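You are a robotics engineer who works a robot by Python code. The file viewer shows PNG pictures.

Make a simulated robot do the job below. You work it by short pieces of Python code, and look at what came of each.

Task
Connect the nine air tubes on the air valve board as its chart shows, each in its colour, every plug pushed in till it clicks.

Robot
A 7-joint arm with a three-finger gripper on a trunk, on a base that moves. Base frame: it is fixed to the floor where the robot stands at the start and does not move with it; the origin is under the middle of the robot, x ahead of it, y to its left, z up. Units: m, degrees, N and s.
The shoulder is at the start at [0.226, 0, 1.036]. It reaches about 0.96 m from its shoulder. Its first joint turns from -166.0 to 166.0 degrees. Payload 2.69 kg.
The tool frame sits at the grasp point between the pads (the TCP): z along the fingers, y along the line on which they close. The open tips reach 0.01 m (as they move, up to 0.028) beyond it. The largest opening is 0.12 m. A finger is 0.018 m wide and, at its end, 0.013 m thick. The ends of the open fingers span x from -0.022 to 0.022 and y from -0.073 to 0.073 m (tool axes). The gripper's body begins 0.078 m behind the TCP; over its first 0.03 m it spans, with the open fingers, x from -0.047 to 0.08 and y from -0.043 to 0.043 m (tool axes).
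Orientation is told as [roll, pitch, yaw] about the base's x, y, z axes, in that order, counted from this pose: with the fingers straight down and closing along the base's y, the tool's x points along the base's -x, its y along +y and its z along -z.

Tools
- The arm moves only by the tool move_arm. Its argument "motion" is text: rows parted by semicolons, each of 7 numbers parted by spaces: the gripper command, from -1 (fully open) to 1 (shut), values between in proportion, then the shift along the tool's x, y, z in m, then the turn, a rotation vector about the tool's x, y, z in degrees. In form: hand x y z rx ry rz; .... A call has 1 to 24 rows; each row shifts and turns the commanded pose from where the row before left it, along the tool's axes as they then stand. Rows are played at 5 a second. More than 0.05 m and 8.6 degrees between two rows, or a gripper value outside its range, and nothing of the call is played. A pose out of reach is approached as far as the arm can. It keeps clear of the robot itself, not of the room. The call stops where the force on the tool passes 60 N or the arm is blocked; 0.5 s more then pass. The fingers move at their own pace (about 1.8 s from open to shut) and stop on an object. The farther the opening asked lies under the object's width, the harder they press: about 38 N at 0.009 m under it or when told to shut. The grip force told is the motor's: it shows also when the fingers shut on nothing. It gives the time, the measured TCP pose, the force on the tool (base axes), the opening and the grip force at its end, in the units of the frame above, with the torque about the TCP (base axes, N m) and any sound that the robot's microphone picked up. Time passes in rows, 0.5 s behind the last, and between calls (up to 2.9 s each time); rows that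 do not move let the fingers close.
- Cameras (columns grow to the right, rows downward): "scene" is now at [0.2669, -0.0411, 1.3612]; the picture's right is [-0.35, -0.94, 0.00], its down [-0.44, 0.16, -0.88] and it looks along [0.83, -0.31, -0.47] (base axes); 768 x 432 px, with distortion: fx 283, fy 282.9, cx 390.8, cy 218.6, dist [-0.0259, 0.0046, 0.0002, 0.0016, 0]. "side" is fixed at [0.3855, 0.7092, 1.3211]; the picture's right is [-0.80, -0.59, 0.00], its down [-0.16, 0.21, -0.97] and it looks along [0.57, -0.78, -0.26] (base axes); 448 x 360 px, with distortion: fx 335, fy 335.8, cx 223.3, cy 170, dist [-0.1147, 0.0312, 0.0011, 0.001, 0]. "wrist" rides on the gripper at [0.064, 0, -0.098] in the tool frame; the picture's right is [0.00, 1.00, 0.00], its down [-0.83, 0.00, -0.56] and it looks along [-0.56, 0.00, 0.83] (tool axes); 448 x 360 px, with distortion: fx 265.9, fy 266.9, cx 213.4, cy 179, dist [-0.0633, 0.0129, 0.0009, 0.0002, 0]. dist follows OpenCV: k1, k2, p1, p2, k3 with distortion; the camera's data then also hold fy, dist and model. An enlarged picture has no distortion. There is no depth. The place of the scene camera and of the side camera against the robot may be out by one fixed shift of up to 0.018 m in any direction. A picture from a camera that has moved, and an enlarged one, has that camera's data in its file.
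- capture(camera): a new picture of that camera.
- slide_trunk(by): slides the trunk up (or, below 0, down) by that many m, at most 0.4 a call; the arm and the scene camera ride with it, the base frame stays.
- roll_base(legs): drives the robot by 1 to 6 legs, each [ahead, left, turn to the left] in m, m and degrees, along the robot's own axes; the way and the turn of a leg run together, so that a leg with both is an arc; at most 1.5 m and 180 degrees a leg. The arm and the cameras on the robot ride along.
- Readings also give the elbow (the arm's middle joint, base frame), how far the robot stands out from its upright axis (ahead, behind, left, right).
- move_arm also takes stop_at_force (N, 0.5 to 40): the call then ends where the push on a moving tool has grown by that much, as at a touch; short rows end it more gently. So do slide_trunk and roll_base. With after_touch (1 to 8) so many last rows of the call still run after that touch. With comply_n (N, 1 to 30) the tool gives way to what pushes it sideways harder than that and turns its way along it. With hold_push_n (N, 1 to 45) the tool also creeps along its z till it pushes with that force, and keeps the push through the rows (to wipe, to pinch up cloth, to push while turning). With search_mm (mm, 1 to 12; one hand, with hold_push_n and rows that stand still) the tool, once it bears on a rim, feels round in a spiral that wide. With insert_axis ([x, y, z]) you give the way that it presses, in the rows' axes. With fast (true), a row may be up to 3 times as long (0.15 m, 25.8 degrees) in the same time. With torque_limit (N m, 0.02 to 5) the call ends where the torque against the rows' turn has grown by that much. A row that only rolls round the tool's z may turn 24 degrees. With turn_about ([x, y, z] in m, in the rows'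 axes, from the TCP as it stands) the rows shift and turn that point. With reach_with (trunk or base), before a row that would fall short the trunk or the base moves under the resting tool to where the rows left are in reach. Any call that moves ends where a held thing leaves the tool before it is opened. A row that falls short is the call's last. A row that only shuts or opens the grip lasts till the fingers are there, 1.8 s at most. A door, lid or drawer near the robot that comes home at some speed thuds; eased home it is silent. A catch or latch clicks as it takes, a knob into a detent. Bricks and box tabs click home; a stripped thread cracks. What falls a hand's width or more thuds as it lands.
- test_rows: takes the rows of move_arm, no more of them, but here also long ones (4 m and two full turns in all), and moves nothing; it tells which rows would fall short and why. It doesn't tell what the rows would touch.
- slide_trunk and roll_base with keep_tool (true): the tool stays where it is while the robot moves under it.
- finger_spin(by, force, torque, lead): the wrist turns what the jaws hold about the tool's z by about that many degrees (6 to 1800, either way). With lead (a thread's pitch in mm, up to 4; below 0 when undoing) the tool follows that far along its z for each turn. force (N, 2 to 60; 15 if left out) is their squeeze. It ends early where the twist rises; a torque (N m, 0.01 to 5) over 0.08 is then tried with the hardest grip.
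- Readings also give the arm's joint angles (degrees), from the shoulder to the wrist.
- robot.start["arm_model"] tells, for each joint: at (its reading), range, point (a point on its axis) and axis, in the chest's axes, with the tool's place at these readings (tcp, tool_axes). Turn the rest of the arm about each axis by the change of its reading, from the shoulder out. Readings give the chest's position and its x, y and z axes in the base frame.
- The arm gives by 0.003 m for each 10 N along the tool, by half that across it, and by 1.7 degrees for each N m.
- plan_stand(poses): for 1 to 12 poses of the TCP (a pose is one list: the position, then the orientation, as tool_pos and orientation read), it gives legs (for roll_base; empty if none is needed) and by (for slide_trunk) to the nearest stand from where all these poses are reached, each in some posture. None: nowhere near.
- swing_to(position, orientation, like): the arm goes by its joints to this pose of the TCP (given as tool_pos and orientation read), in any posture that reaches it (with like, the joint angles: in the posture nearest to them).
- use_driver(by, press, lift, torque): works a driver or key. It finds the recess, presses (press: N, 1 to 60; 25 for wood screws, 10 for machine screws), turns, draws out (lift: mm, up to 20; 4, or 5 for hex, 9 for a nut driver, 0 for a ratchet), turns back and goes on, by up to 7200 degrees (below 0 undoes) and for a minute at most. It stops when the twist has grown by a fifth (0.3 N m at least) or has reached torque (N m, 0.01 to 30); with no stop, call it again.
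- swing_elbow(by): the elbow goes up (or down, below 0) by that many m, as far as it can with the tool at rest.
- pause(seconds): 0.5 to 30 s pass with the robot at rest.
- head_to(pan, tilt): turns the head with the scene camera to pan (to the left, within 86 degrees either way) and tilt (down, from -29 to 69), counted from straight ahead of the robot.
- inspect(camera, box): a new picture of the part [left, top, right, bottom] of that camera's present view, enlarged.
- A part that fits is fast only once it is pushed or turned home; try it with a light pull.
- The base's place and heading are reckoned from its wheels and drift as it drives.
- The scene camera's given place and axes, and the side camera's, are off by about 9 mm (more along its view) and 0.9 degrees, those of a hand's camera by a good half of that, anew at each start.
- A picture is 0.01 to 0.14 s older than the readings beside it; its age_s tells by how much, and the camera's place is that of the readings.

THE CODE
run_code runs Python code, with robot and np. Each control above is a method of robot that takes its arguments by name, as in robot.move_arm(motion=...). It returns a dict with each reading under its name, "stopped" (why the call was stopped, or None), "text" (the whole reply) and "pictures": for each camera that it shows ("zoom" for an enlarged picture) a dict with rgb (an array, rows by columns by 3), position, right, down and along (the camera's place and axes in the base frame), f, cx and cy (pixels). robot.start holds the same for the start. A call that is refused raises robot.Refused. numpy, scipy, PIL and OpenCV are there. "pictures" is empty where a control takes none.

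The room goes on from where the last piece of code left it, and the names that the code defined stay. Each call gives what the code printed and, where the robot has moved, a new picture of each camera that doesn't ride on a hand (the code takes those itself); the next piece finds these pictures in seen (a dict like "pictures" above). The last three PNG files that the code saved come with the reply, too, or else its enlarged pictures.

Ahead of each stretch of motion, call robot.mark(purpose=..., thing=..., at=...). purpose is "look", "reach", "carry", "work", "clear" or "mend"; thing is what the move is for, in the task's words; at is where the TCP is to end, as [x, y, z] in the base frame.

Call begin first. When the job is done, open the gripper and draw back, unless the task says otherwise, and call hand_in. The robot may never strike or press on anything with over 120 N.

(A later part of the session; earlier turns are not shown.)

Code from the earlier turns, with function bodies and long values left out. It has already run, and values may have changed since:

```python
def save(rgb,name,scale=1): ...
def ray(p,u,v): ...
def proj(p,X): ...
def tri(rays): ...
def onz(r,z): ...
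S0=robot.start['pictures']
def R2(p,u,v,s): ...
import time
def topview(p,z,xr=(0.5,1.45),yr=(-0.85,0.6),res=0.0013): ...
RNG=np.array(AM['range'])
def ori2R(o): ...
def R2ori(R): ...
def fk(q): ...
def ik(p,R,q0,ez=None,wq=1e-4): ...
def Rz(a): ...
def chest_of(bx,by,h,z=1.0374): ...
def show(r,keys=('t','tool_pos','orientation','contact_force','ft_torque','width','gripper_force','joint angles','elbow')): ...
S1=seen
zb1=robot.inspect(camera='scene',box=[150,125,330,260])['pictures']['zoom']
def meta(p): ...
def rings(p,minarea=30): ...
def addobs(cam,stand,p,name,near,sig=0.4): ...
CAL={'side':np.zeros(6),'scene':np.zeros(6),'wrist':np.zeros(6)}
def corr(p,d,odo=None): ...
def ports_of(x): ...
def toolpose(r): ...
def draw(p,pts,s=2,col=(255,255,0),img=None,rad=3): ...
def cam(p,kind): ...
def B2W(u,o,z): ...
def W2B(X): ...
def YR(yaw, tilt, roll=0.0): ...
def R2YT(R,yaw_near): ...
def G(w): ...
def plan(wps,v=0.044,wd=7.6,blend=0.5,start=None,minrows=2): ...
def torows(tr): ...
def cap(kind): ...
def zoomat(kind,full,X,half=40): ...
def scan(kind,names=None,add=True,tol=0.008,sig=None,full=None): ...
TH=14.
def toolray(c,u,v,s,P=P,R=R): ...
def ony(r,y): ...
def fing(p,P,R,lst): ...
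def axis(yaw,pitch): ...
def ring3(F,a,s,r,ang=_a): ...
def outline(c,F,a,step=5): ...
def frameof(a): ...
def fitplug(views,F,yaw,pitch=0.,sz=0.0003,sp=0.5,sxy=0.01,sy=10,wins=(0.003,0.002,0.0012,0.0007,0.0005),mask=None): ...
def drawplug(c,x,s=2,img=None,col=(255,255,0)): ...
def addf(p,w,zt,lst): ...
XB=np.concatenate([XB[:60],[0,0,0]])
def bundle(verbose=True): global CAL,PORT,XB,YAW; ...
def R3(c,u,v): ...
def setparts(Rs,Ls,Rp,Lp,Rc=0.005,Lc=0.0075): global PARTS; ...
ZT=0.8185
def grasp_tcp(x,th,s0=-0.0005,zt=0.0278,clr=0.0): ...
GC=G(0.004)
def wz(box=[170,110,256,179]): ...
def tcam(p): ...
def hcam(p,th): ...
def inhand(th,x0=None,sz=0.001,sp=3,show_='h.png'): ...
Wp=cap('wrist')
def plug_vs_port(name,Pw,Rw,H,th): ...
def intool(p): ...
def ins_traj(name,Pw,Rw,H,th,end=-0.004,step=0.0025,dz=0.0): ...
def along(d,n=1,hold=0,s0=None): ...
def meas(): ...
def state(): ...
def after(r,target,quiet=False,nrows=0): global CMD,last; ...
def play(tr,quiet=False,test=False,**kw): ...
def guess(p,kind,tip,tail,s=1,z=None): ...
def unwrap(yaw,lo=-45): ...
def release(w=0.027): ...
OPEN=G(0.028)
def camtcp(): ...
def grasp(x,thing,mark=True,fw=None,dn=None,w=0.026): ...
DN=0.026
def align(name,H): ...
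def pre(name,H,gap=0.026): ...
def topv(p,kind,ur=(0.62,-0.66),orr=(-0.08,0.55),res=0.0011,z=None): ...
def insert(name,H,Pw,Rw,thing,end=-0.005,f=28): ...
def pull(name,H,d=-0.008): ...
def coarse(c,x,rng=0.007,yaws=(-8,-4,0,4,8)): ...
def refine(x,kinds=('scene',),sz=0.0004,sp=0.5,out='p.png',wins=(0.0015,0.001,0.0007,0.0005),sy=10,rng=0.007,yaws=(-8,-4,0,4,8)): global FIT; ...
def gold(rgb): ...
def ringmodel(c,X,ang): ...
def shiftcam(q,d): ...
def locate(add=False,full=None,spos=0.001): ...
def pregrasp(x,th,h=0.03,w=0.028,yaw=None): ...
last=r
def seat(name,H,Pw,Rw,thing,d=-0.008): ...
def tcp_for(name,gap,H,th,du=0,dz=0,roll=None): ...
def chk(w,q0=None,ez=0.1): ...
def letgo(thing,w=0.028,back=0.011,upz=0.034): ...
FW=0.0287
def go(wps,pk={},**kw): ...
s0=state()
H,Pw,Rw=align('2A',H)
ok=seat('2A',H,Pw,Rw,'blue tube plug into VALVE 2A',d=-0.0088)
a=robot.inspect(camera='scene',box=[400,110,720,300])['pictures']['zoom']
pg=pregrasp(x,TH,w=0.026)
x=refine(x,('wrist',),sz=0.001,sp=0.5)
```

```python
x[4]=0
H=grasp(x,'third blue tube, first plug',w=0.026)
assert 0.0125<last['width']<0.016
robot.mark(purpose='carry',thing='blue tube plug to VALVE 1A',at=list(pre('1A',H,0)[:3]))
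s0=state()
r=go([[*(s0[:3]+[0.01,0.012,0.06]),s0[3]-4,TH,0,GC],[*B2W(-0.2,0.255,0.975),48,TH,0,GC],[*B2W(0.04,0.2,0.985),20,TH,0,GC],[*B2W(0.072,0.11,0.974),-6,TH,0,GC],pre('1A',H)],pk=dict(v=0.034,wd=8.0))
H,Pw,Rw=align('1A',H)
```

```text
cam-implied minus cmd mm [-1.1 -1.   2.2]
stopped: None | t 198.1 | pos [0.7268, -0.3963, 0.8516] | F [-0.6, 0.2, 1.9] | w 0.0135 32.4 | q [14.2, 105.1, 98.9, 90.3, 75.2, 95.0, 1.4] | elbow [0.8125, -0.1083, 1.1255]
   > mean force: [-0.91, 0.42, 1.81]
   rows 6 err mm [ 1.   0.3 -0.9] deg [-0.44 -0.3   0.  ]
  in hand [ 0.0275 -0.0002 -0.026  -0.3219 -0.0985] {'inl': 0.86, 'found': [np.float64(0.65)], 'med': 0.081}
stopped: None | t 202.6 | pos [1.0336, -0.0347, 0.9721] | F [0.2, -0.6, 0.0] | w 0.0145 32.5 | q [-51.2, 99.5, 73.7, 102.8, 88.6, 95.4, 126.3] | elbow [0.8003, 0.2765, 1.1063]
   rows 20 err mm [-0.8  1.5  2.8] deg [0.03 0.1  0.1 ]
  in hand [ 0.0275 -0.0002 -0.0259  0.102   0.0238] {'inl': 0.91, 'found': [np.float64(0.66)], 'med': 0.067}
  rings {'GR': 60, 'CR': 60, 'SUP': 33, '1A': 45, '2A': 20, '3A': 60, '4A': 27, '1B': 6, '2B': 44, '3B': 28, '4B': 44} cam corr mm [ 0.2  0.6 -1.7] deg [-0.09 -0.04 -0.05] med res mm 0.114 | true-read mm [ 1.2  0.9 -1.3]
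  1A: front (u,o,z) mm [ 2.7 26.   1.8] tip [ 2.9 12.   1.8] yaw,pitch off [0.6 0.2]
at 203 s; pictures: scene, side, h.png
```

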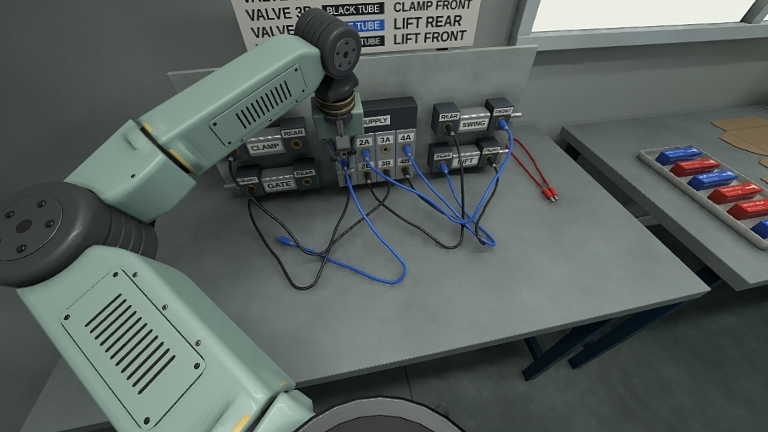

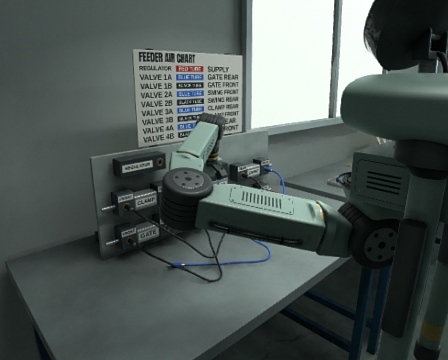

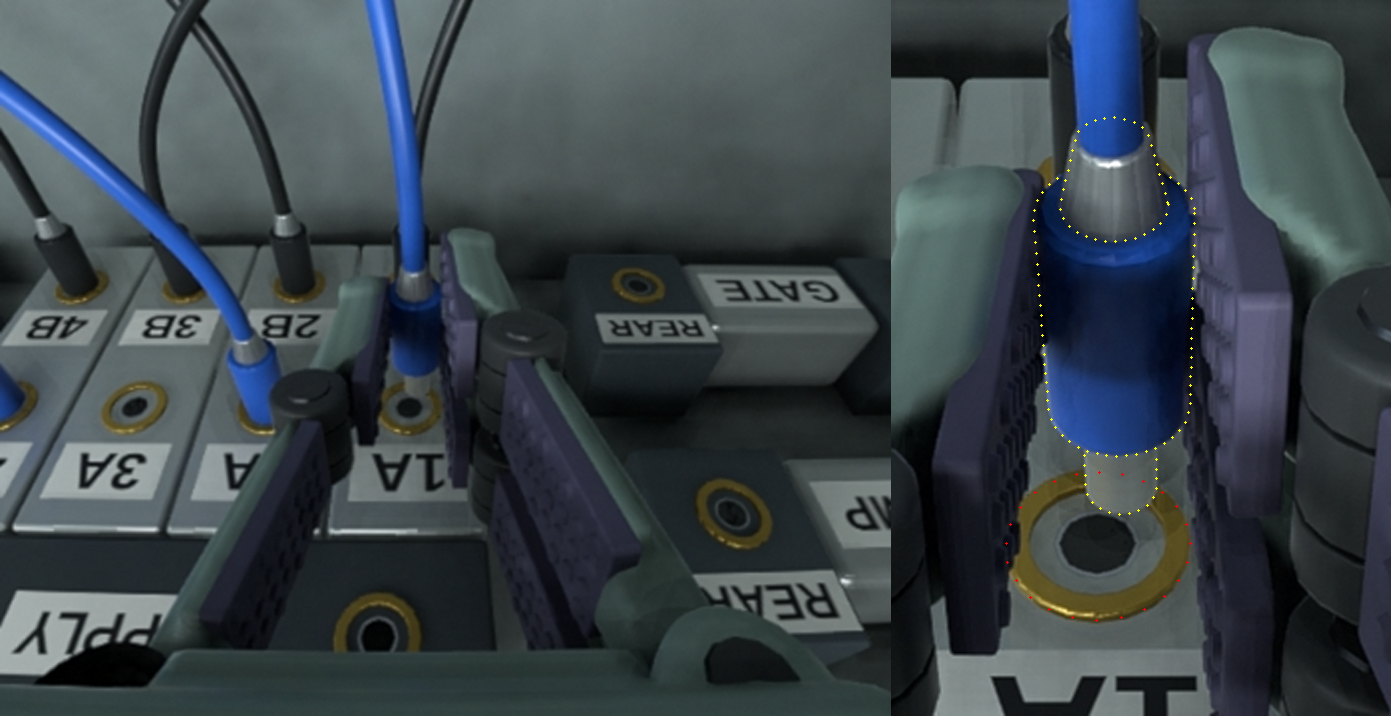

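```python
a=robot.inspect(camera='scene',box=[225,180,425,300])['pictures']['zoom'];save(a['rgb'],'a.png',1.5)
b=robot.inspect(camera='side',box=[120,200,280,300])['pictures']['zoom'];save(b['rgb'],'b.png',2.3)
```

```text
at 203 s; pictures: a.png, b.png
```

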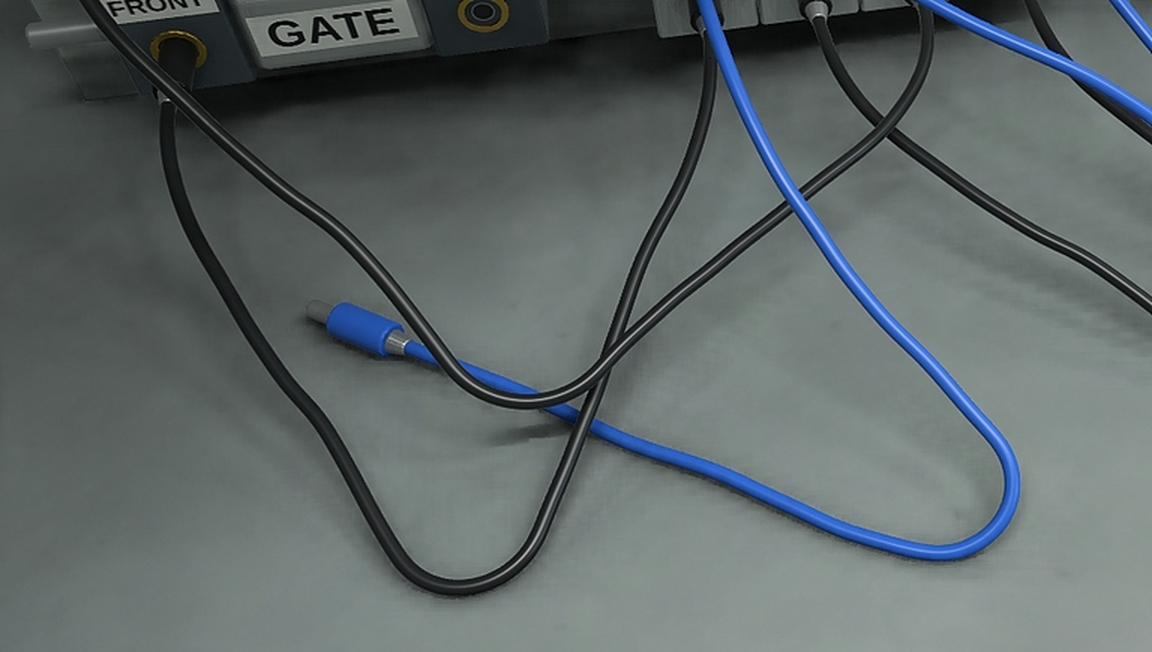

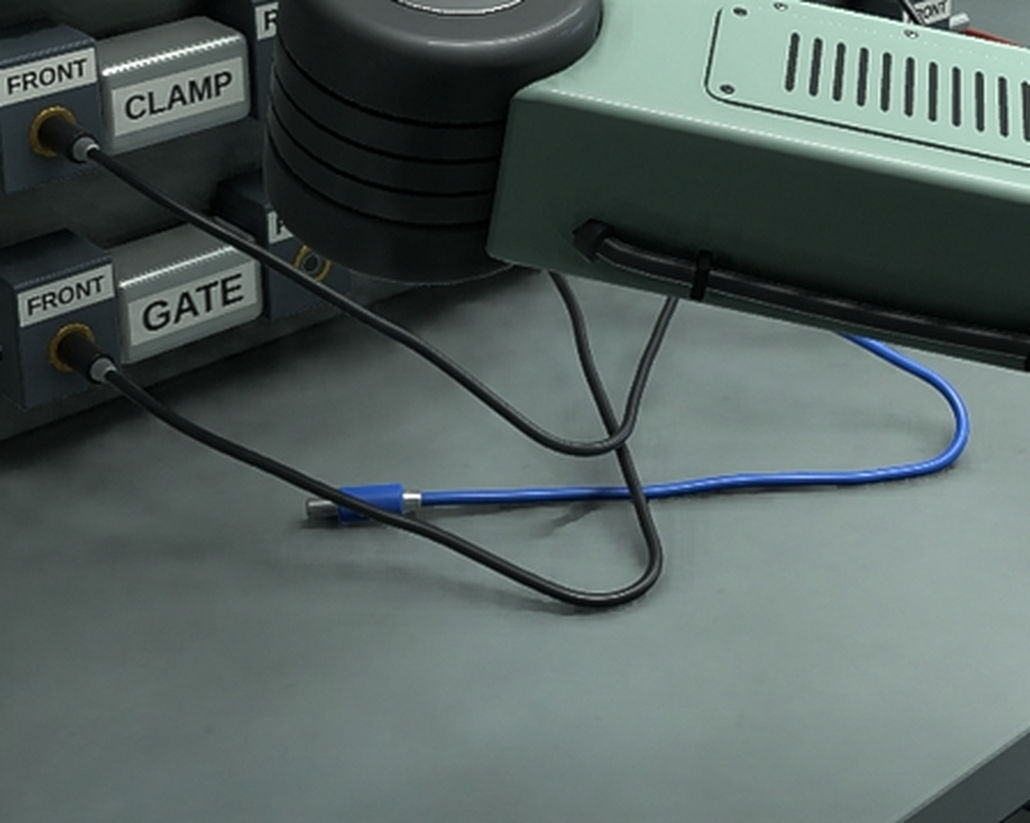

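```python
def curve3(pa,sa,A,pb,sb,Bp,ka='scene',kb='side'):
    ca,cb=cam(pa,ka),cam(pb,kb);Bp=np.array(Bp,float)
    t=np.linspace(0,len(Bp)-1,200);Bd=np.stack([np.interp(t,np.arange(len(Bp)),Bp[:,i]) for i in range(2)],1)
    out=[]
    for uv in A:
        ra=R2(ca,*uv,sa);res=[tri([ra,R2(cb,*q,sb)]) for q in Bd];j=int(np.argmin([r_[1][0] for r_ in res]))
        out.append(W2B(res[j][0])-[0,0,ZT]);print('  ',np.round(out[-1],3),res[j][1][0])
    return np.array(out)
print('CF leg');cf=curve3(a,1.5,[(110,30),(170,87),(250,160),(330,222),(390,290),(440,355),(490,395),(530,401)],b,2.3,[(90,152),(160,200),(260,255),(400,335),(480,392),(545,437),(590,451),(620,440)])
print('GF leg');gf=curve3(a,1.5,[(168,150),(195,240),(255,340),(320,425),(370,515),(420,578)],b,2.3,[(110,378),(180,425),(280,472),(400,520),(500,565),(580,600),(620,598)])
xb=guess(a,'scene',(310,308),(408,348),1.5);xb=refine(xb,('scene',),out='p0.png')
```

```text
CF leg
   [0.282 0.093 0.145] 0.0
   [0.265 0.11  0.131] 0.0001
   [0.242 0.133 0.11 ] 0.0003
   [0.219 0.149 0.089] 0.0002
   [0.202 0.169 0.07 ] 0.0003
   [0.187 0.189 0.054] 0.0001
   [0.172 0.202 0.043] 0.0001
   [0.158 0.204 0.037] 0.0
GF leg
   [0.298 0.06  0.057] 0.0
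   [0.285 0.106 0.048] 0.0002
   [0.262 0.152 0.035] 0.0001
   [0.239 0.188 0.022] 0.0001
   [0.221 0.225 0.013] 0.0001
   [0.205 0.251 0.006] 0.0001
  plug [ 0.9959  0.1419  0.826  43.5618  0.1026] board(u,o) [0.2407 0.1227] {'inl': 0.95, 'found': [np.float64(0.9)], 'med': 0.016, 'ok': True} moved mm [ 0.2 -0.2  0. ]
at 203 s; pictures: p0.png
```

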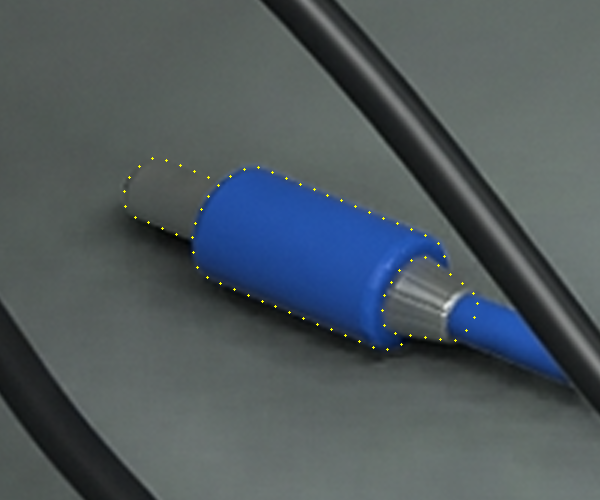

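```python
ok=seat('1A',H,Pw,Rw,'blue tube plug into VALVE 1A',d=-0.0092);print(ok)
xb=refine(xb,('scene',),out='p0.png',rng=0.02,yaws=(-12,-6,0,6))
a=robot.inspect(camera='scene',box=[225,180,425,300])['pictures']['zoom'];save(a['rgb'],'a.png',1.5)
```

```text
stopped: None | t 204.9 | pos [1.0589, -0.0417, 0.97] | F [-17.3, 5.2, 3.1] | w 0.0145 32.3 | q [-47.6, 99.8, 75.3, 96.3, 89.2, 95.1, 129.7] | elbow [0.8153, 0.2554, 1.1059]
   > heard: snap
   rows 10 err mm [-6.1 -0.1  0.8] deg [ 0.12 -0.5   0.39]
stopped: None | t 205.8 | pos [1.0595, -0.0416, 0.9696] | F [9.0, -1.8, 4.6] | w 0.0145 32.4 | q [-48.7, 99.6, 75.0, 98.4, 90.1, 94.1, 128.8] | elbow [0.8113, 0.2654, 1.1066]
   > mean force: [8.5, -1.11, 3.96]
   rows 4 err mm [ 3.5 -1.6  0.4] deg [0.2  1.   0.29]
  rings {'GR': 60, 'CR': 60, 'SUP': 41, '1A': 18, '2A': 38, '3A': 60, '1B': 29, '2B': 44, '3B': 31, '4B': 44} cam corr mm [-0.3  1.  -0.5] deg [ 0.05 -0.06 -0.1 ] med res mm 0.114 | true-read mm [-0.4  0.7 -0.8]
  1A: front (u,o,z) mm [-0.1  0.4  0.2] tip [ -0.1 -13.6   0.5] yaw,pitch off [0.3 1.2]
True
  plug [ 0.9974  0.1463  0.826  49.6364  0.2063] board(u,o) [0.2453 0.1221] {'inl': 0.99, 'found': [np.float64(0.93)], 'med': 0.014, 'ok': True} moved mm [1.5 4.4 0. ]
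at 206 s; pictures: scene, side, h.png, p0.png, a.png
```

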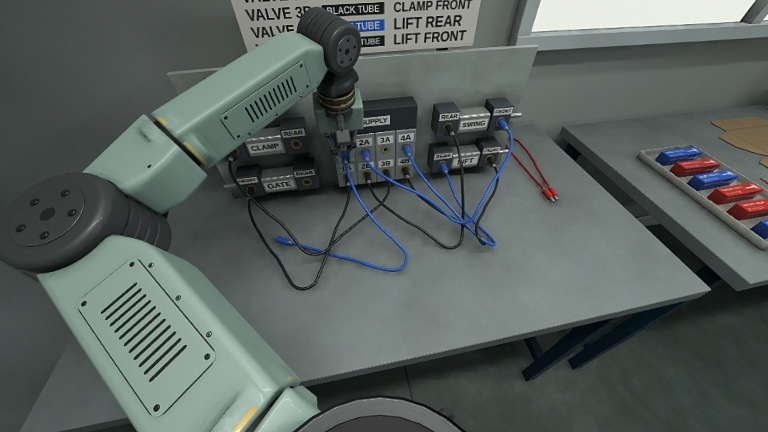

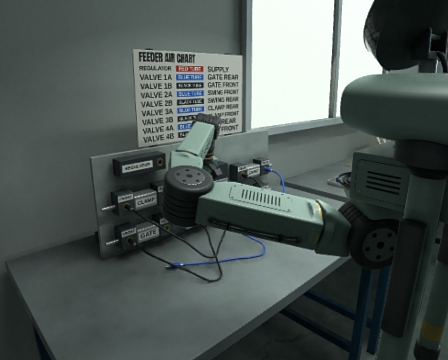

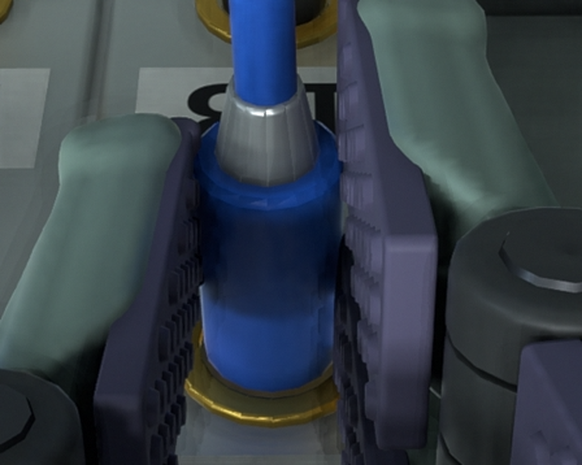

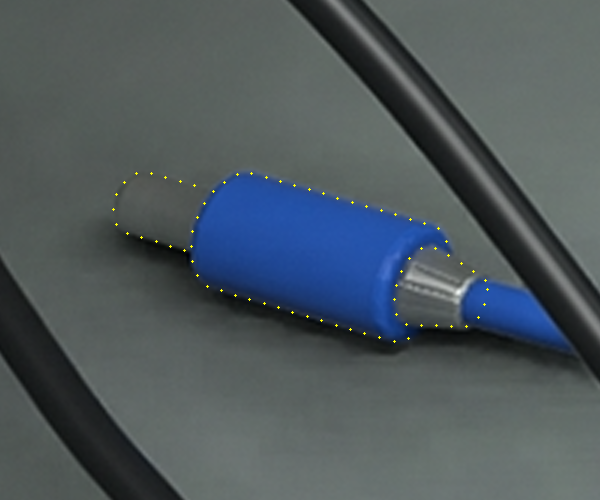

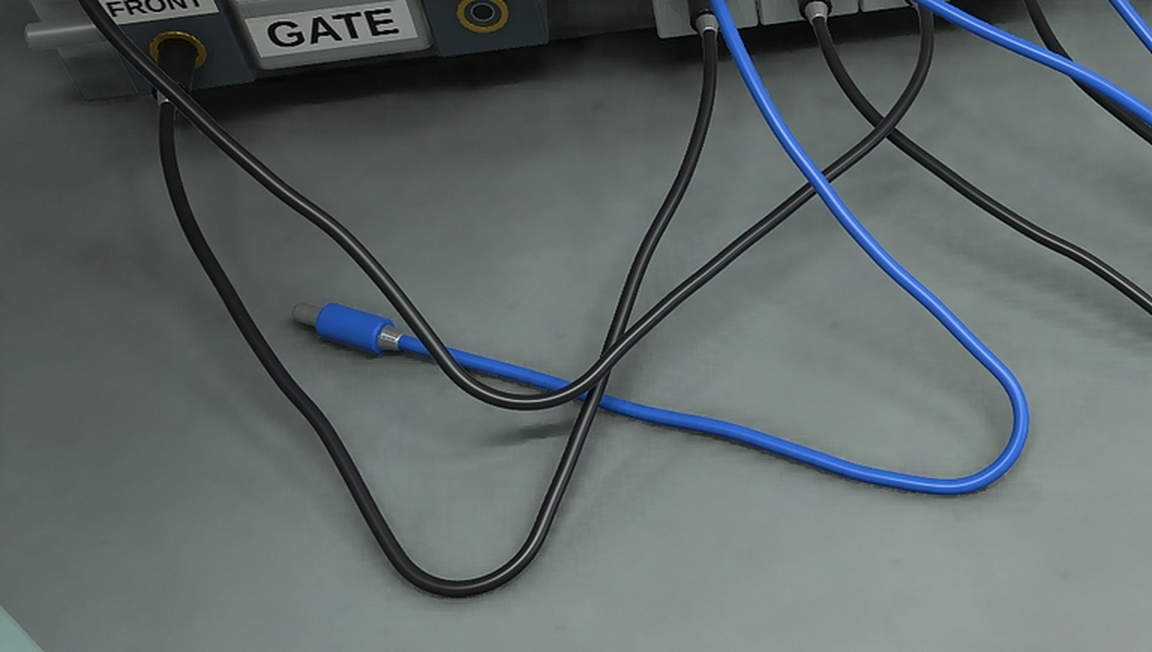

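```python
x=xb.copy();x[4]=0;x[:3]+=[0.001,0,0]
r=letgo('blue tube plug in VALVE 1A')
robot.mark(purpose='reach',thing='third blue tube, second plug',at=list(grasp_tcp(x,TH)))
pg=np.array(pregrasp(x,TH,h=0.026,w=0.025));lv=Rz(x[3])@[0,1,0]
w1=pg.copy();w1[:3]+=-0.042*lv+[0,0,0.115];w1[3]-=12
w2=pg.copy();w2[:3]+=-0.042*lv+[0,0,0.004]
print(W2B(w1[:3]),W2B(w2[:3]))
r=go([w1,w2,pg],pk=dict(v=0.032,blend=0.45))
x=refine(x,('wrist',),sz=0.001,sp=0.5)
save(cap('wrist')['rgb'],'a.png',2)
```

```text
stopped: None | t 206.8 | pos [1.0478, -0.039, 1.0025] | F [0.0, -0.4, 0.4] | w 0.0283 0.1 | q [-48.9, 102.1, 72.1, 97.4, 86.3, 96.9, 129.5] | elbow [0.8053, 0.264, 1.1246]
   rows 3 err mm [ 1.2 -0.7 -0.7] deg [-0.4 -0.1 -0.1]
[0.1995 0.0993 0.993 ] [0.1995 0.0993 0.882 ]
stopped: None | t 209.9 | pos [0.9808, 0.1221, 0.8753] | F [0.9, 0.5, 0.7] | w 0.025 0.0 | q [-70.8, 100.3, 86.0, 116.6, 92.4, 92.9, 73.9] | elbow [0.7185, 0.3631, 1.1043]
   rows 13 err mm [ 1.  -2.4 -2.7] deg [-0.24 -0.2   0.  ]
  plug [ 0.9975  0.1452  0.8264 49.4852 -0.0436] board(u,o) [0.2442 0.1218] {'inl': 0.98, 'found': [np.float64(0.96)], 'med': 0.033, 'ok': True} moved mm [-0.9 -1.1  0.4]
at 210 s; pictures: scene, side, p.png, a.png
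```

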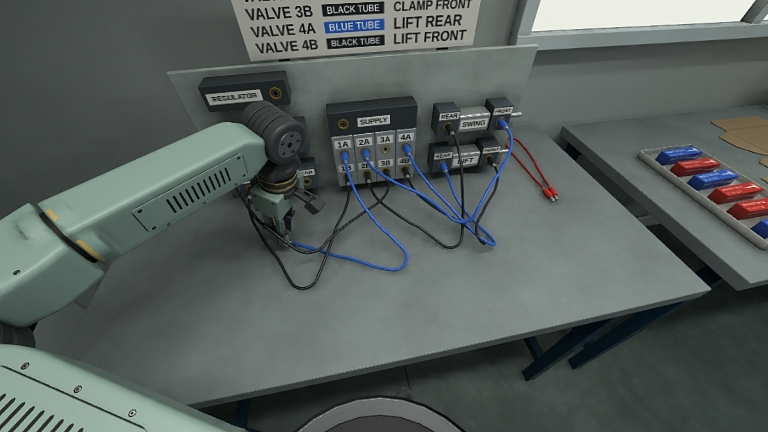

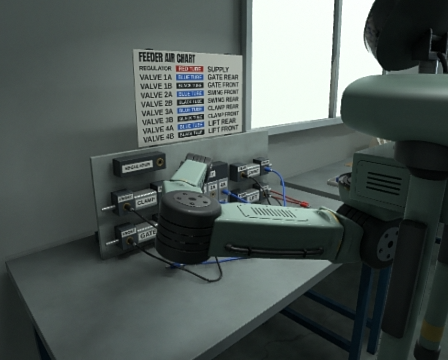

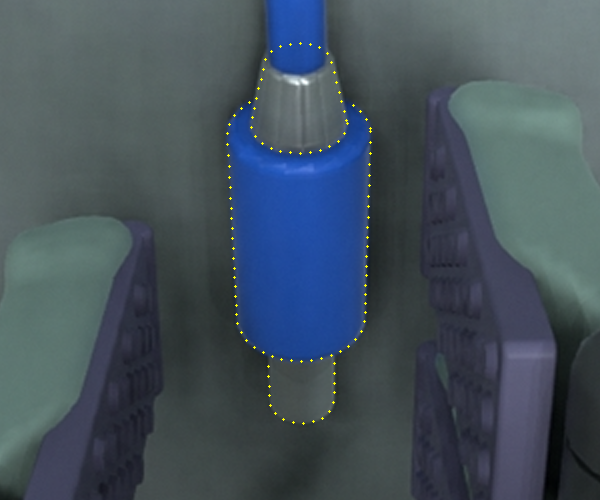

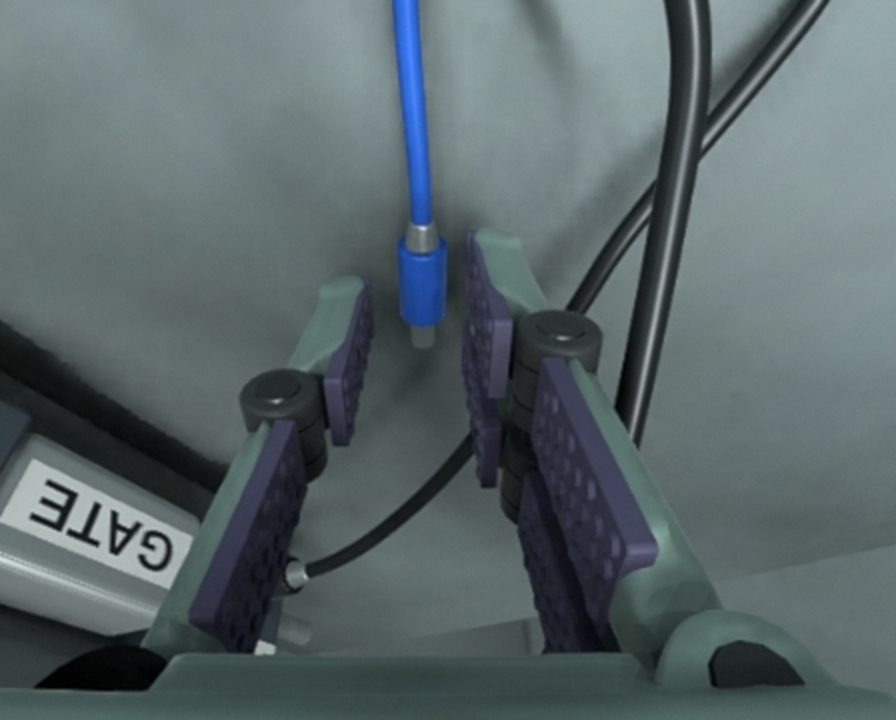

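```python
x[4]=0
H=grasp(x,'third blue tube, second plug',w=0.025)
assert 0.0125<last['width']<0.016
robot.mark(purpose='carry',thing='blue tube plug to GATE REAR',at=list(pre('GR',H,0)[:3]))
s0=state()
r=go([[*(s0[:3]+[0.004,-0.008,0.028]),s0[3]-6,TH,0,GC],[*B2W(0.175,0.09,0.903),0,TH,0,GC],pre('GR',H)],pk=dict(v=0.028,wd=7.6))
H,Pw,Rw=align('GR',H)
```

```text
cam-implied minus cmd mm [-0.7 -0.4 -1.2]
stopped: None | t 211.7 | pos [0.9792, 0.1243, 0.8535] | F [0.0, -0.4, -0.2] | w 0.0142 33.1 | q [-70.9, 98.9, 88.6, 117.3, 94.7, 91.3, 73.2] | elbow [0.7176, 0.3651, 1.0912]
   > mean force: [0.6, -0.28, 0.25]
   rows 4 err mm [0.4 0.9 1.1] deg [-0.01 -0.1   0.29]
  in hand [ 0.0273  0.0003 -0.026   0.7772 -0.6702] {'inl': 0.95, 'found': [np.float64(0.69)], 'med': 0.046}
stopped: None | t 214.1 | pos [1.0525, 0.0603, 0.9048] | F [-0.3, 0.0, -0.3] | w 0.0142 33.1 | q [-63.5, 97.6, 81.5, 104.6, 89.8, 85.6, 138.0] | elbow [0.7516, 0.3353, 1.0873]
   rows 10 err mm [0.6 0.2 0.4] deg [-0.12  0.1  -0.1 ]
  in hand [ 0.0277  0.0005 -0.0263  1.0364 -0.5077] {'inl': 0.93, 'found': [np.float64(0.68)], 'med': 0.037}
  rings {'GF': 45, 'GR': 41, '1A': 44, '1B': 44, '2B': 28} cam corr mm [-1.5  1.1 -1.3] deg [-0.01 -0.03 -0.06] med res mm 0.11 | true-read mm [ 0.4  0.5 -0.6]
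  GR: front (u,o,z) mm [ 1.  24.6 -0.5] tip [ 1.1 10.6 -0.6] yaw,pitch off [ 0.5 -0.3]
at 214 s; pictures: scene, side, h.png
```

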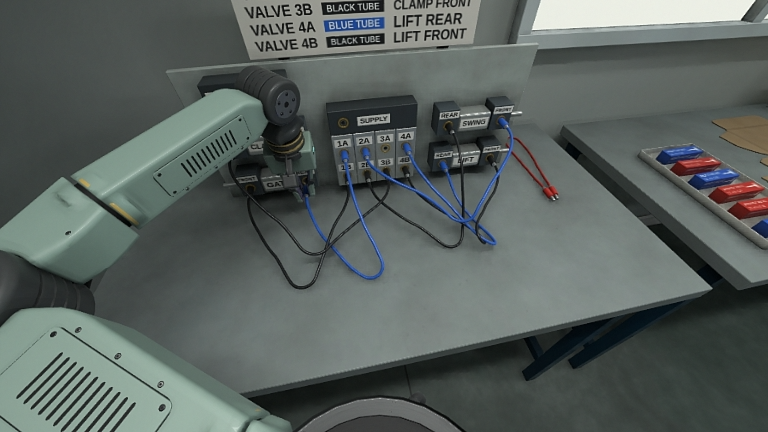

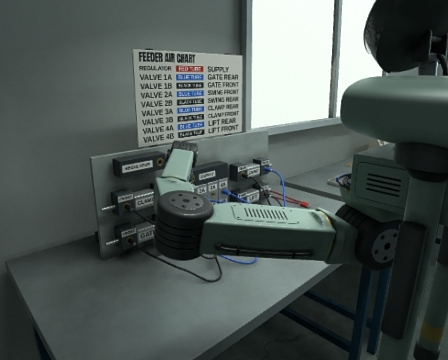

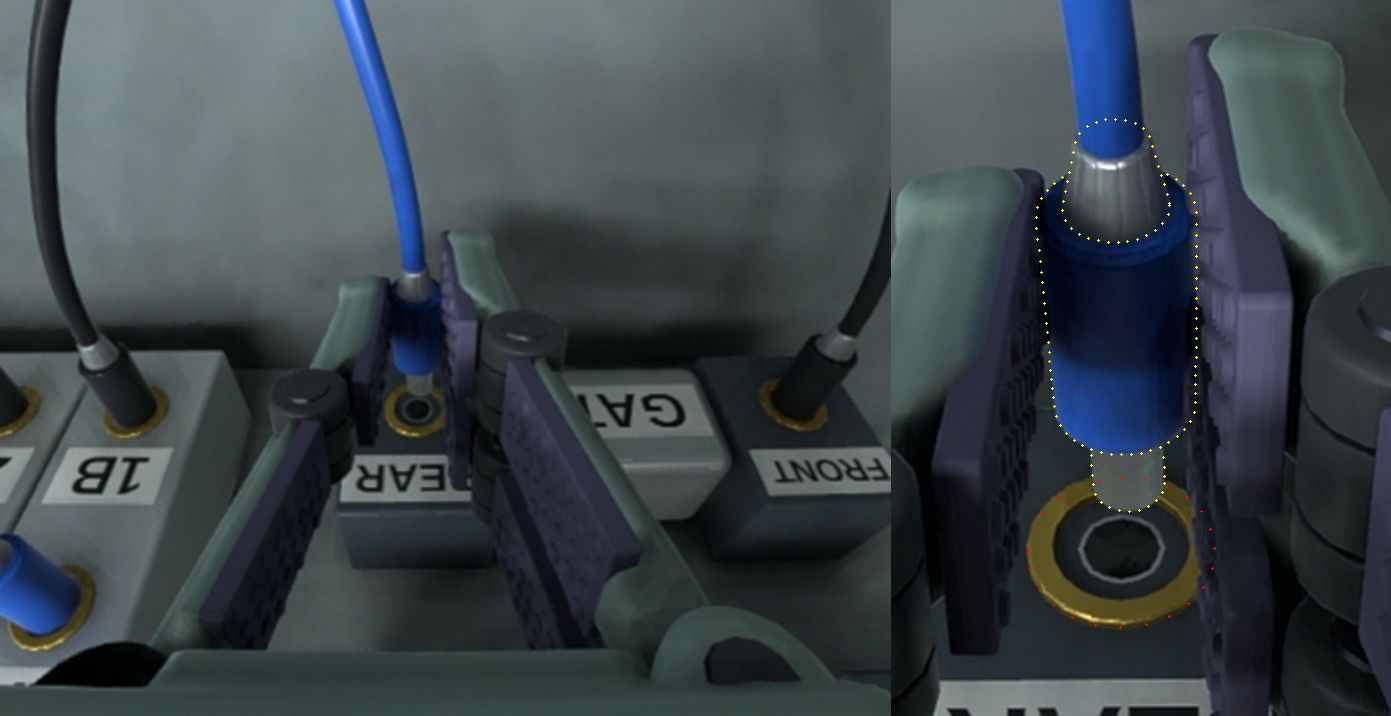

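```python
ok=seat('GR',H,Pw,Rw,'blue tube plug into GATE REAR',d=-0.009);print(ok)
if ok: r=letgo('blue tube plug in GATE REAR')
# board and chart outline, from the first pictures
def onplane(r_,o):
    p0,d=r_;n=Rz(YAW)@[1,0,0];return W2B(p0+d*((B2W(0,o,0)-p0)@n)/(d@n))
cs=cam(S0['side'],'side');c0=corr(S0['scene'],CAL['scene'],XB[57:60]);c1=cam(S1['scene'],'scene')
for nm,a_,b_ in (('chart TL',(133,48.5),(223,40)),('chart TR',(245,54),(401,41)),('chart BL',(138,147),(246,153.5)),('chart BR',(244,133),(398,148)),('board TL',(90,158),(193,158)),('board TR',(268,131.5),(445,148))):
    X,e=tri([ray(cs,*a_),ray(c0,*b_)]);print(nm,np.round(W2B(X),3),e)
print('table back',W2B(onz(ray(cs,5,261),ZT)),W2B(onz(R2(cam(zb1,'scene'),232,442,1.5),ZT)))
```

```text
stopped: None | t 216.4 | pos [1.0768, 0.0556, 0.907] | F [-14.0, 4.5, -0.3] | w 0.0142 34.0 | q [-59.5, 98.1, 82.4, 98.3, 89.5, 86.4, 140.9] | elbow [0.7712, 0.316, 1.0906]
   > heard: snap
   rows 10 err mm [-5.1  0.8  2.2] deg [-0.23 -0.9   0.49]
stopped: None | t 217.3 | pos [1.0769, 0.0547, 0.9058] | F [9.3, 0.0, -1.8] | w 0.0142 33.2 | q [-60.4, 98.0, 82.3, 100.0, 90.5, 85.4, 139.8] | elbow [0.7691, 0.3195, 1.089]
   > mean force: [8.71, -0.11, -2.28]
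   rows 4 err mm [ 3.8 -1.7  1. ] deg [-0.09  0.4   0.58]
  rings {'GF': 45, 'GR': 19, '1A': 29, '1B': 44} cam corr mm [-1.   0.1 -0.7] deg [ 0.06 -0.03 -0.05] med res mm 0.074 | true-read mm [-0.8  0.8 -0.4]
  GR: front (u,o,z) mm [0.1 0.7 0.9] tip [  0.2 -13.3   0.9] yaw,pitch off [ 0.3 -0. ]
True
stopped: None | t 218.4 | pos [1.0635, 0.0573, 0.9395] | F [-1.0, -0.5, 0.1] | w 0.0283 0.0 | q [-61.4, 100.5, 79.1, 100.5, 86.7, 88.1, 139.7] | elbow [0.7629, 0.3248, 1.1076]
   rows 3 err mm [-0.2 -0.7  0.7] deg [-0.02  0.    0.1 ]
chart TL [ 0.22  -0.053  1.414] [0.0012, 0.0012]
chart TR [-0.218 -0.038  1.415] [0.0027, 0.0027]
chart BL [ 0.225 -0.047  1.135] [0.0014, 0.0014]
chart BR [-0.216 -0.038  1.133] [0.0018, 0.0018]
board TL [ 0.371 -0.049  1.127] [0.0, 0.0]
board TR [-0.368 -0.047  1.123] [0.0034, 0.0034]
table back [ 0.5994 -0.2392  0.8185] [ 0.5974 -0.2381  0.8185]
at 218 s; pictures: scene, side, h.png
```

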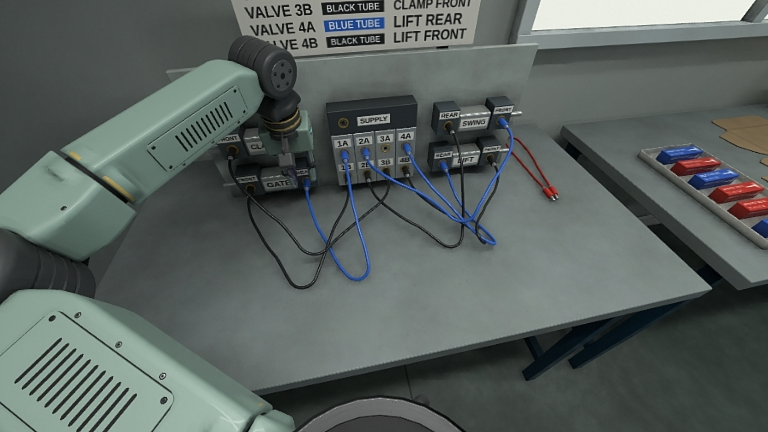

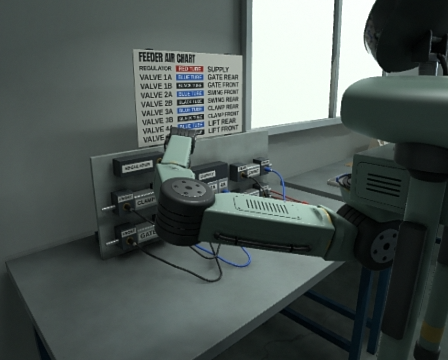

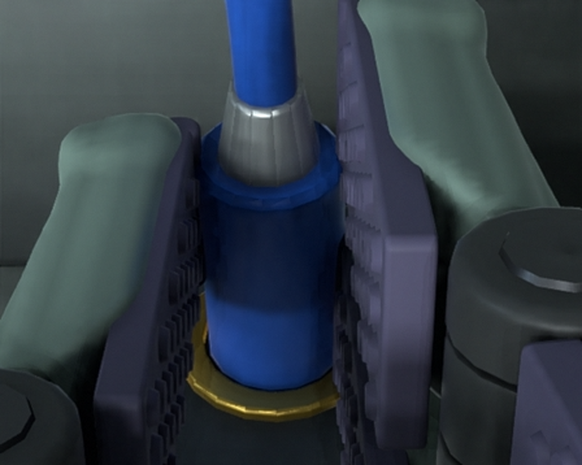

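```python
def chest_for(us,os_):
    h=last['robot x, y, heading'][2];S=B2W(us,os_,1.0371);return S-Rz(h)@[0.1,0,0],Rz(h)
def chk2(w,stand,q0,ez=0.05,pr=True):
    c,Rc=chest_for(*stand)
    q,ep,er,pts=ik(Rc.T@(np.array(w[:3])-c),Rc.T@YR(*w[3:6]),np.array(q0,float),ez=ez)
    if pr: print('  q',np.round(q),'err',round(ep,4),round(er,1),'elbow',np.round(W2B(Rc@pts[3]+c),2),'wrist',np.round(W2B(Rc@pts[5]+c),2))
    return q
zr=robot.inspect(camera='scene',box=[490,125,618,215])['pictures']['zoom'];save(zr['rgb'],'a.png',1.5)
xr=guess(seen['scene'],'scene',(554.5,202),(544,188));print(xr,W2B(xr[:3]))
Hn=np.array([FW,0,-DN,0,0])
for stand in ((0,0.52),(-0.05,0.51),(-0.1,0.51)):
    print(stand)
    chk2(pregrasp(xr,TH,h=0),stand,[10,105,100,50,60,85,-70])
    for n in('REG','SUP','CR','3A'): chk2(tcp_for(n,-0.005,Hn,TH),stand,[-70,100,60,90,90,100,160])
```

```text
[  0.8755  -0.5126   0.826  165.7599   0.    ] [-0.4248  0.1263  0.826 ]
(0, 0.52)
  q [  9.  99.  97.  65.  66.  93. -70.] err 0.0 0.0 elbow [-0.1   0.17  1.09] wrist [-0.43  0.04  1.08]
  q [-64. 100.  53.  88.  87. 115. 152.] err 0.0 0.0 elbow [0.3  0.34 1.12] wrist [0.18 0.08 1.35]
  q [-58.  95.  58. 103.  88. 110. 134.] err 0.0 0.0 elbow [0.28 0.3  1.09] wrist [0.06 0.08 1.27]
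  q [-71.  96.  65. 101.  87. 102. 148.] err 0.0 0.0 elbow [0.33 0.37 1.09] wrist [0.17 0.08 1.24]
  q [-52.  96.  70. 111.  89. 100. 121.] err 0.0 0.0 elbow [0.26 0.27 1.09] wrist [-0.02  0.08  1.2 ]
(-0.05, 0.51)
  q [ -0.  98.  94.  77.  67.  92. -73.] err 0.0 0.0 elbow [-0.09  0.15  1.09] wrist [-0.43  0.04  1.08]
  q [-68. 100.  52.  85.  87. 115. 159.] err 0.0 0.0 elbow [0.26 0.35 1.12] wrist [0.18 0.08 1.35]
  q [-64.  95.  58. 103.  87. 109. 140.] err 0.0 0.0 elbow [0.26 0.33 1.09] wrist [0.06 0.08 1.27]
  q [-76.  96.  65.  99.  86. 101. 155.] err 0.0 0.0 elbow [0.29 0.39 1.09] wrist [0.17 0.08 1.24]
  q [-60.  96.  69. 112.  88.  98. 127.] err 0.0 0.0 elbow [0.24 0.3  1.09] wrist [-0.02  0.08  1.2 ]
(-0.1, 0.51)
  q [ -8.  98.  93.  86.  68.  92. -74.] err 0.0 0.0 elbow [-0.09  0.15  1.09] wrist [-0.43  0.04  1.08]
  q [-70. 100.  52.  79.  90. 115. 167.] err 0.0 0.0 elbow [0.22 0.36 1.12] wrist [0.18 0.08 1.35]
  q [-69.  95.  59. 100.  87. 108. 147.] err 0.0 0.0 elbow [0.22 0.35 1.09] wrist [0.06 0.08 1.27]
  q [-78.  96.  65.  93.  87. 101. 163.] err 0.0 0.0 elbow [0.24 0.4  1.09] wrist [0.17 0.08 1.24]
  q [-66.  96.  70. 111.  87.  97. 133.] err 0.0 0.0 elbow [0.21 0.33 1.09] wrist [-0.02  0.08  1.2 ]
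at 218 s; pictures: a.png
```

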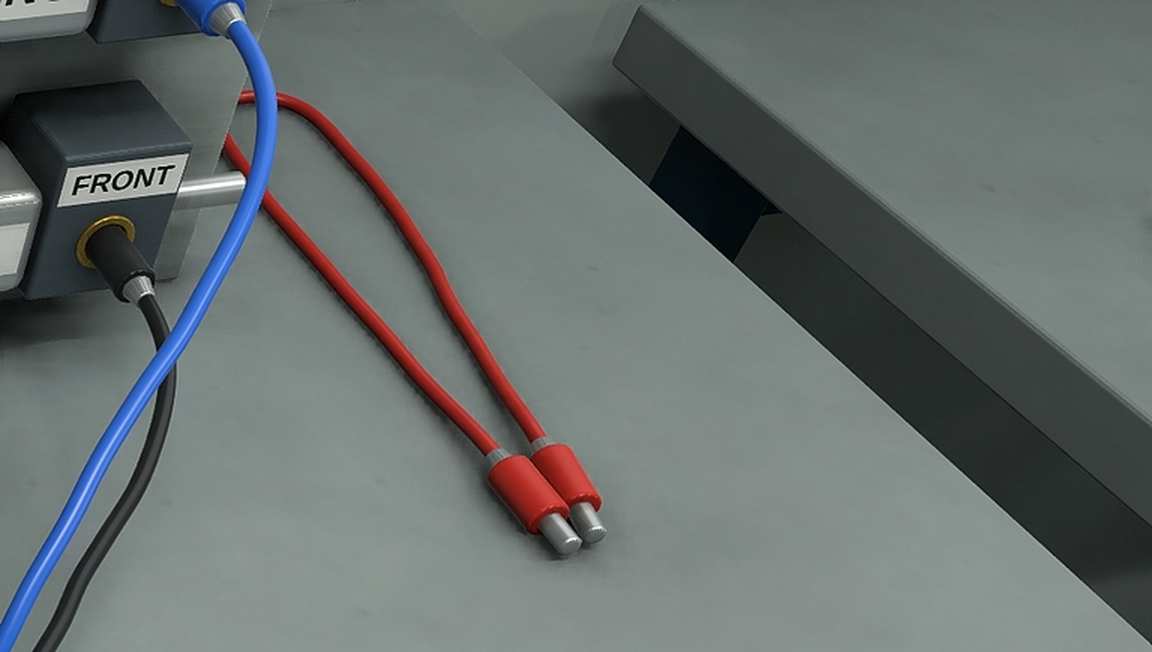

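```python
# obstacles in board coordinates (u,o,z): lo, hi
BOX={'board':([-0.372,-0.062,0.81],[0.372,-0.046,1.129]),'chart':([-0.225,-0.10,1.12],[0.225,-0.038,1.42]),'posts':([-0.2,-0.10,0.81],[0.2,-0.05,1.42]),
'reg':([0.15,-0.05,1.06],[0.335,0.002,1.12]),'cylL':([0.14,-0.05,0.85],[0.37,0.002,1.02]),'cylR':([-0.37,-0.05,0.85],[-0.14,0.002,1.02]),'man':([-0.1,-0.05,0.85],[0.1,0.002,1.05]),
'wall':([-2,-0.5,0],[2,-0.25,3]),'sill':([-2,-0.5,1.0],[-0.33,-0.19,3]),'table':([-0.6,-0.24,0.7],[0.6,0.42,ZT])}
def W2Bs(X):
    v=(np.atleast_2d(X)-[XB[0],XB[1],0])@Rz(YAW);return np.stack([v[:,1],-v[:,0],v[:,2]],1)
def hand_spheres(P,R,w=0.03):
    L=[([x_,s*(w/2+0.007),z_],0.012) for x_ in(-0.013,0.013) for s in(-1,1) for z_ in(0.017,0.0)]
    L+=[([x_,s*(max(w/2+0.012,0.026)),-0.025],0.015) for x_ in(-0.013,0.013) for s in(-1,1)]+[([x_,s*0.033,-0.055],0.016) for x_ in(-0.013,0.013) for s in(-1,1)]
    L+=[([0,s*0.018,z_],0.034) for s in(-1,1) for z_ in(-0.1,-0.12)]+[([-0.033,0,z_],0.019) for z_ in(-0.098,-0.108)]+[([0.07,0,-0.105],0.026)]
    L+=[([0,0,z_],0.045) for z_ in(-0.14,-0.17,-0.2)]+[([0,0,-0.235],0.068)]
    return np.array([P+R@np.array(c) for c,_ in L]),np.array([r_ for _,r_ in L])
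def clear(X,rad,skip=()):
    Bq=W2Bs(X);best=(9,None,None)
    for k,(lo,hi) in BOX.items():
        if k in skip: continue
        d=np.linalg.norm(np.maximum(np.maximum(np.array(lo)-Bq,Bq-np.array(hi)),0),axis=1)-rad;j=d.argmin()
        if d[j]<best[0]: best=(float(d[j]),k,int(j))
    return best
def arm_spheres(q,c,Rc,w=0.03):
    P,R,pts=fk(q);pts=pts@Rc.T+c;X,rad=hand_spheres(Rc@P+c,Rc@R,w)
    A=[pts[3]+(pts[5]-pts[3])*t for t in np.linspace(0.15,0.9,7)]+[pts[1]+(pts[3]-pts[1])*t for t in(0.5,0.75)]+[pts[3]]
    return np.vstack([X,A]),np.concatenate([rad,np.full(9,0.055),[0.085]])
UU,OO=np.meshgrid(np.linspace(-0.36,0.36,19),np.linspace(-0.08,-0.23,5));STRIP=np.array([B2W(u,o,ZT) for u,o in zip(UU.ravel(),OO.ravel())])
def visible(P,R):
    ct=corr(intool(Wp),CAL['wrist']);c=dict(ct);c['position']=P+R@ct['position']
    for k in('right','down','along'): c[k]=R@ct[k]
    c.pop('dist',None);uv=proj(c,STRIP);ok=((STRIP-c['position'])@c['along']>0.02)&(uv[:,0]>0)&(uv[:,0]<448)&(uv[:,1]>0)&(uv[:,1]<322)
    cb=W2Bs(c['position'])[0];sb=W2Bs(STRIP)
    if cb[1]>-0.06:
        t=(cb[1]+0.06)/(cb[1]-sb[:,1]);h=cb+(sb-cb)*t[:,None]
        ok&=~(((abs(h[:,0])<0.372)&(h[:,2]<1.13))|((abs(h[:,0])<0.225)&(h[:,2]<1.42)))
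    return ok,cb
rng_=np.random.default_rng(0)
def search(stand,side,n=40000):
    c,Rc=chest_for(*stand);out=[]
    lo=np.array([-90 if side>0 else -20,85,30,15,-100,-20,-165]);hi=np.array([-10 if side>0 else 50,120,120,80,160,110,165])
    Qs=rng_.uniform(lo,hi,(n,7))
    for q in Qs:
        P,R,pts=fk(q);Pw_,Rw_=Rc@P+c,Rc@R
        cb=W2B(Pw_+Rw_@[0.064,0,-0.098])
        if cb[1]>-0.04 or cb[0]*side<0.24: continue
        ok,cb=visible(Pw_,Rw_)
        if ok.mean()<0.45: continue
        cl=clear(*arm_spheres(q,c,Rc,0.03))
        if cl[0]>0.015: out.append((ok.mean(),cl,q,cb))
    return sorted(out,key=lambda t:-t[0])
t0=time.time()
RES={}
for side in(1,-1):
    RES[side]=search((-0.03,0.52),side,n=25000);print(side,len(RES[side]),time.time()-t0)
    for v,cl,q,cb in RES[side][:6]: print('  ',round(v,2),cl,np.round(q),np.round(cb,2))
```

```text
1 23 11.235430717468262
   1.0 (0.0926043575839836, 'chart', 13) [-62. 119.  74.  30.  59.  76.  -2.] [ 0.4  -0.06  1.38]
   1.0 (0.017838135048363297, 'board', 1) [-69. 113.  80.  43.  61.  76. -23.] [ 0.45 -0.06  1.26]
   0.83 (0.04230974772127814, 'chart', 13) [-56. 109.  47.  45. 101.  80. -23.] [ 0.35 -0.09  1.38]
   0.83 (0.033272424315051896, 'board', 12) [-76. 109.  85.  56.  21.  50.   5.] [ 0.42 -0.07  1.26]
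   0.83 (0.04364761638792892, 'board', 8) [-65.  97.  46.  41.  66.  76. -28.] [ 0.46 -0.05  1.26]
   0.83 (0.07811218348389677, 'board', 8) [-73. 116.  92.  42.  20.  59.  -3.] [ 0.47 -0.04  1.31]
-1 28 24.522013902664185
   1.0 (0.028689641190261777, 'sill', 6) [ 22. 106.  70.  42. 159. 109. -45.] [-0.42 -0.09  1.28]
   1.0 (0.032500393763255156, 'sill', 4) [ 22.  97.  81.  44. 137. 101.  32.] [-0.53 -0.06  1.04]
   1.0 (0.02877495358241434, 'table', 6) [ 35.  95. 116.  17. 107.  85.  71.] [-0.52 -0.06  0.91]
   1.0 (0.04412161197030902, 'sill', 6) [ 18. 107.  77.  56. 158. 104. -37.] [-0.48 -0.05  1.28]
   1.0 (0.02454724949150868, 'board', 9) [ 36.  92.  93.  18. 139.  99.  48.] [-0.52 -0.07  0.93]
   1.0 (0.034176796245239255, 'board', 9) [ 18. 120. 103.  35. 108. 106. -50.] [-0.37 -0.12  1.28]
at 218 s; pictures: none, as the robot has not moved
```

```python
stand=(-0.06,0.515);c,Rc=chest_for(*stand)
def evalq(q):
    P,R,pts=fk(q);Pw_,Rw_=Rc@P+c,Rc@R
    ok,cb=visible(Pw_,Rw_);cl=clear(*arm_spheres(q,c,Rc,0.03))
    return ok,cb,cl,Pw_,Rw_,pts@Rc.T+c
def score(q):
    if (q<RNG[:,0]+8).any() or (q>RNG[:,1]-8).any() or q[3]<25: return -9
    ok,cb,cl,Pw_,Rw_,pts=evalq(q);y,t,r_=R2YT(Rw_,90)
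    return ok.mean()+10*min(cl[0],0.05)-0.003*abs(r_)-0.002*abs(t-14)-0.5*max(0,cb[1]+0.09)*10-0.3*abs(pts[3][2]-1.11)-0.0005*abs(y-150)
best=[]
for q0 in ([22,97,81,44,137,101,32],[35,95,116,30,107,85,60],[22,100,90,45,90,100,0]):
    q=np.array(q0,float);sc_=score(q)
    for it in range(2500):
        qn=q+rng_.normal(0,1,7)*rng_.choice([1,3,6]);sn=score(qn)
        if sn>sc_: q,sc_=qn,sn
    ok,cb,cl,Pw_,Rw_,pts=evalq(q);best.append(q)
    print(round(sc_,2),round(ok.mean(),2),cl,np.round(q),'cam',np.round(cb,2),'tcp',np.round(W2B(Pw_),3),np.round(R2YT(Rw_,90)),'elbow',np.round(W2B(pts[3]),2),'wrist',np.round(W2B(pts[5]),2))
```

```text
1.41 1.0 (0.05051909371708126, 'board', 32) [ 26.  97.  73.  25. 121. 106.  15.] cam [-0.54 -0.09  1.03] tcp [-0.45  -0.081  0.942] [107.   7. -17.] elbow [-0.25  0.21  1.09] wrist [-0.51 -0.03  1.16]
1.22 1.0 (0.04178027905079544, 'board', 13) [ 30.  98. 125.  27. 107.  89.  57.] cam [-0.51 -0.09  0.91] tcp [-0.409 -0.16   0.899] [ 48.  50. -19.] elbow [-0.27  0.22  1.07] wrist [-0.54 -0.02  1.04]
1.41 1.0 (0.04967216040327427, 'board', 0) [ 26. 102. 103.  28.  90. 100.   5.] cam [-0.54 -0.09  1.01] tcp [-0.455 -0.072  0.923] [113.   6. -17.] elbow [-0.25  0.21  1.11] wrist [-0.51 -0.03  1.15]
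at 218 s; pictures: none, as the robot has not moved
```

```python
stand=(-0.08,0.515)
h=last['robot x, y, heading'][2];S_now=np.array(last['chest position'])+Rz(h)@[0.1,0,0]
dv=Rz(h).T@(B2W(*stand,0)-S_now);print(W2B(S_now),dv)
robot.mark(purpose='look',thing='missing blue tube, behind the board',at=list(B2W(-0.455,-0.07,0.925)))
r=go([[*B2W(0.165,0.10,1.04),-8,TH,0,OPEN],[*B2W(-0.05,0.23,1.06),35,TH,0,OPEN],[*B2W(-0.25,0.24,1.04),75,TH,0,OPEN]])
before=cap('scene');_,gb=scan('scene',full=before,add=False)
r=robot.roll_base(legs=[[float(dv[0]),float(dv[1]),0]]);last=r;CMD=meas();show(r);print(r['robot x, y, heading'])
print('shoulder',W2B(np.array(last['chest position'])+Rz(r['robot x, y, heading'][2])@[0.1,0,0]),'tcp',W2B(last['tool_pos']))
_,ga=scan('scene',add=False,tol=0.015)
```

```text
[0.0894 0.5885 1.0348] [ 0.0749 -0.1688 -1.0348]
stopped: None | t 222.1 | pos [0.7924, -0.3204, 1.0364] | F [-0.9, -0.2, -0.1] | w 0.0283 0.2 | q [0.2, 120.8, 87.6, 86.6, 60.6, 108.1, 6.0] | elbow [0.8081, -0.0194, 1.2224]
   rows 16 err mm [-1.8  0.1 -3.6] deg [-0.15  0.3   0.19]
scene {'CR': (np.float64(-0.4), np.float64(0.2)), 'REG': (np.float64(-0.5), np.float64(0.1))} size [1.007 1.01 ]
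stopped: None | t: 224.2 | tool_pos: [0.8357, -0.4966, 1.0357] | orientation: [0.2, -14.2, 74.8] | contact_force: [-0.4, 0.1, 0.6] | ft_torque: [0.0, 0.0, 0.02] | width: 0.0283 | gripper_force: 0.1 | joint angles: [0.0, 120.8, 87.5, 86.8, 60.6, 108.1, 6.1] | elbow: [0.8494, -0.1971, 1.2201]
[0.3296, -0.0625, -10.8]
shoulder [-0.0796  0.5169  1.0362] tcp [-0.4161  0.1682  1.0357]
scene {'CR': (np.float64(-2.6), np.float64(0.5)), 'REG': (np.float64(-2.8), np.float64(0.2)), 'SUP': (np.float64(-2.6), np.float64(0.2))} size [1.008 1.008 1.01 ]
at 224 s; pictures: scene, side, 785_zoom.png, 786_zoom.png, 787_zoom.png
```

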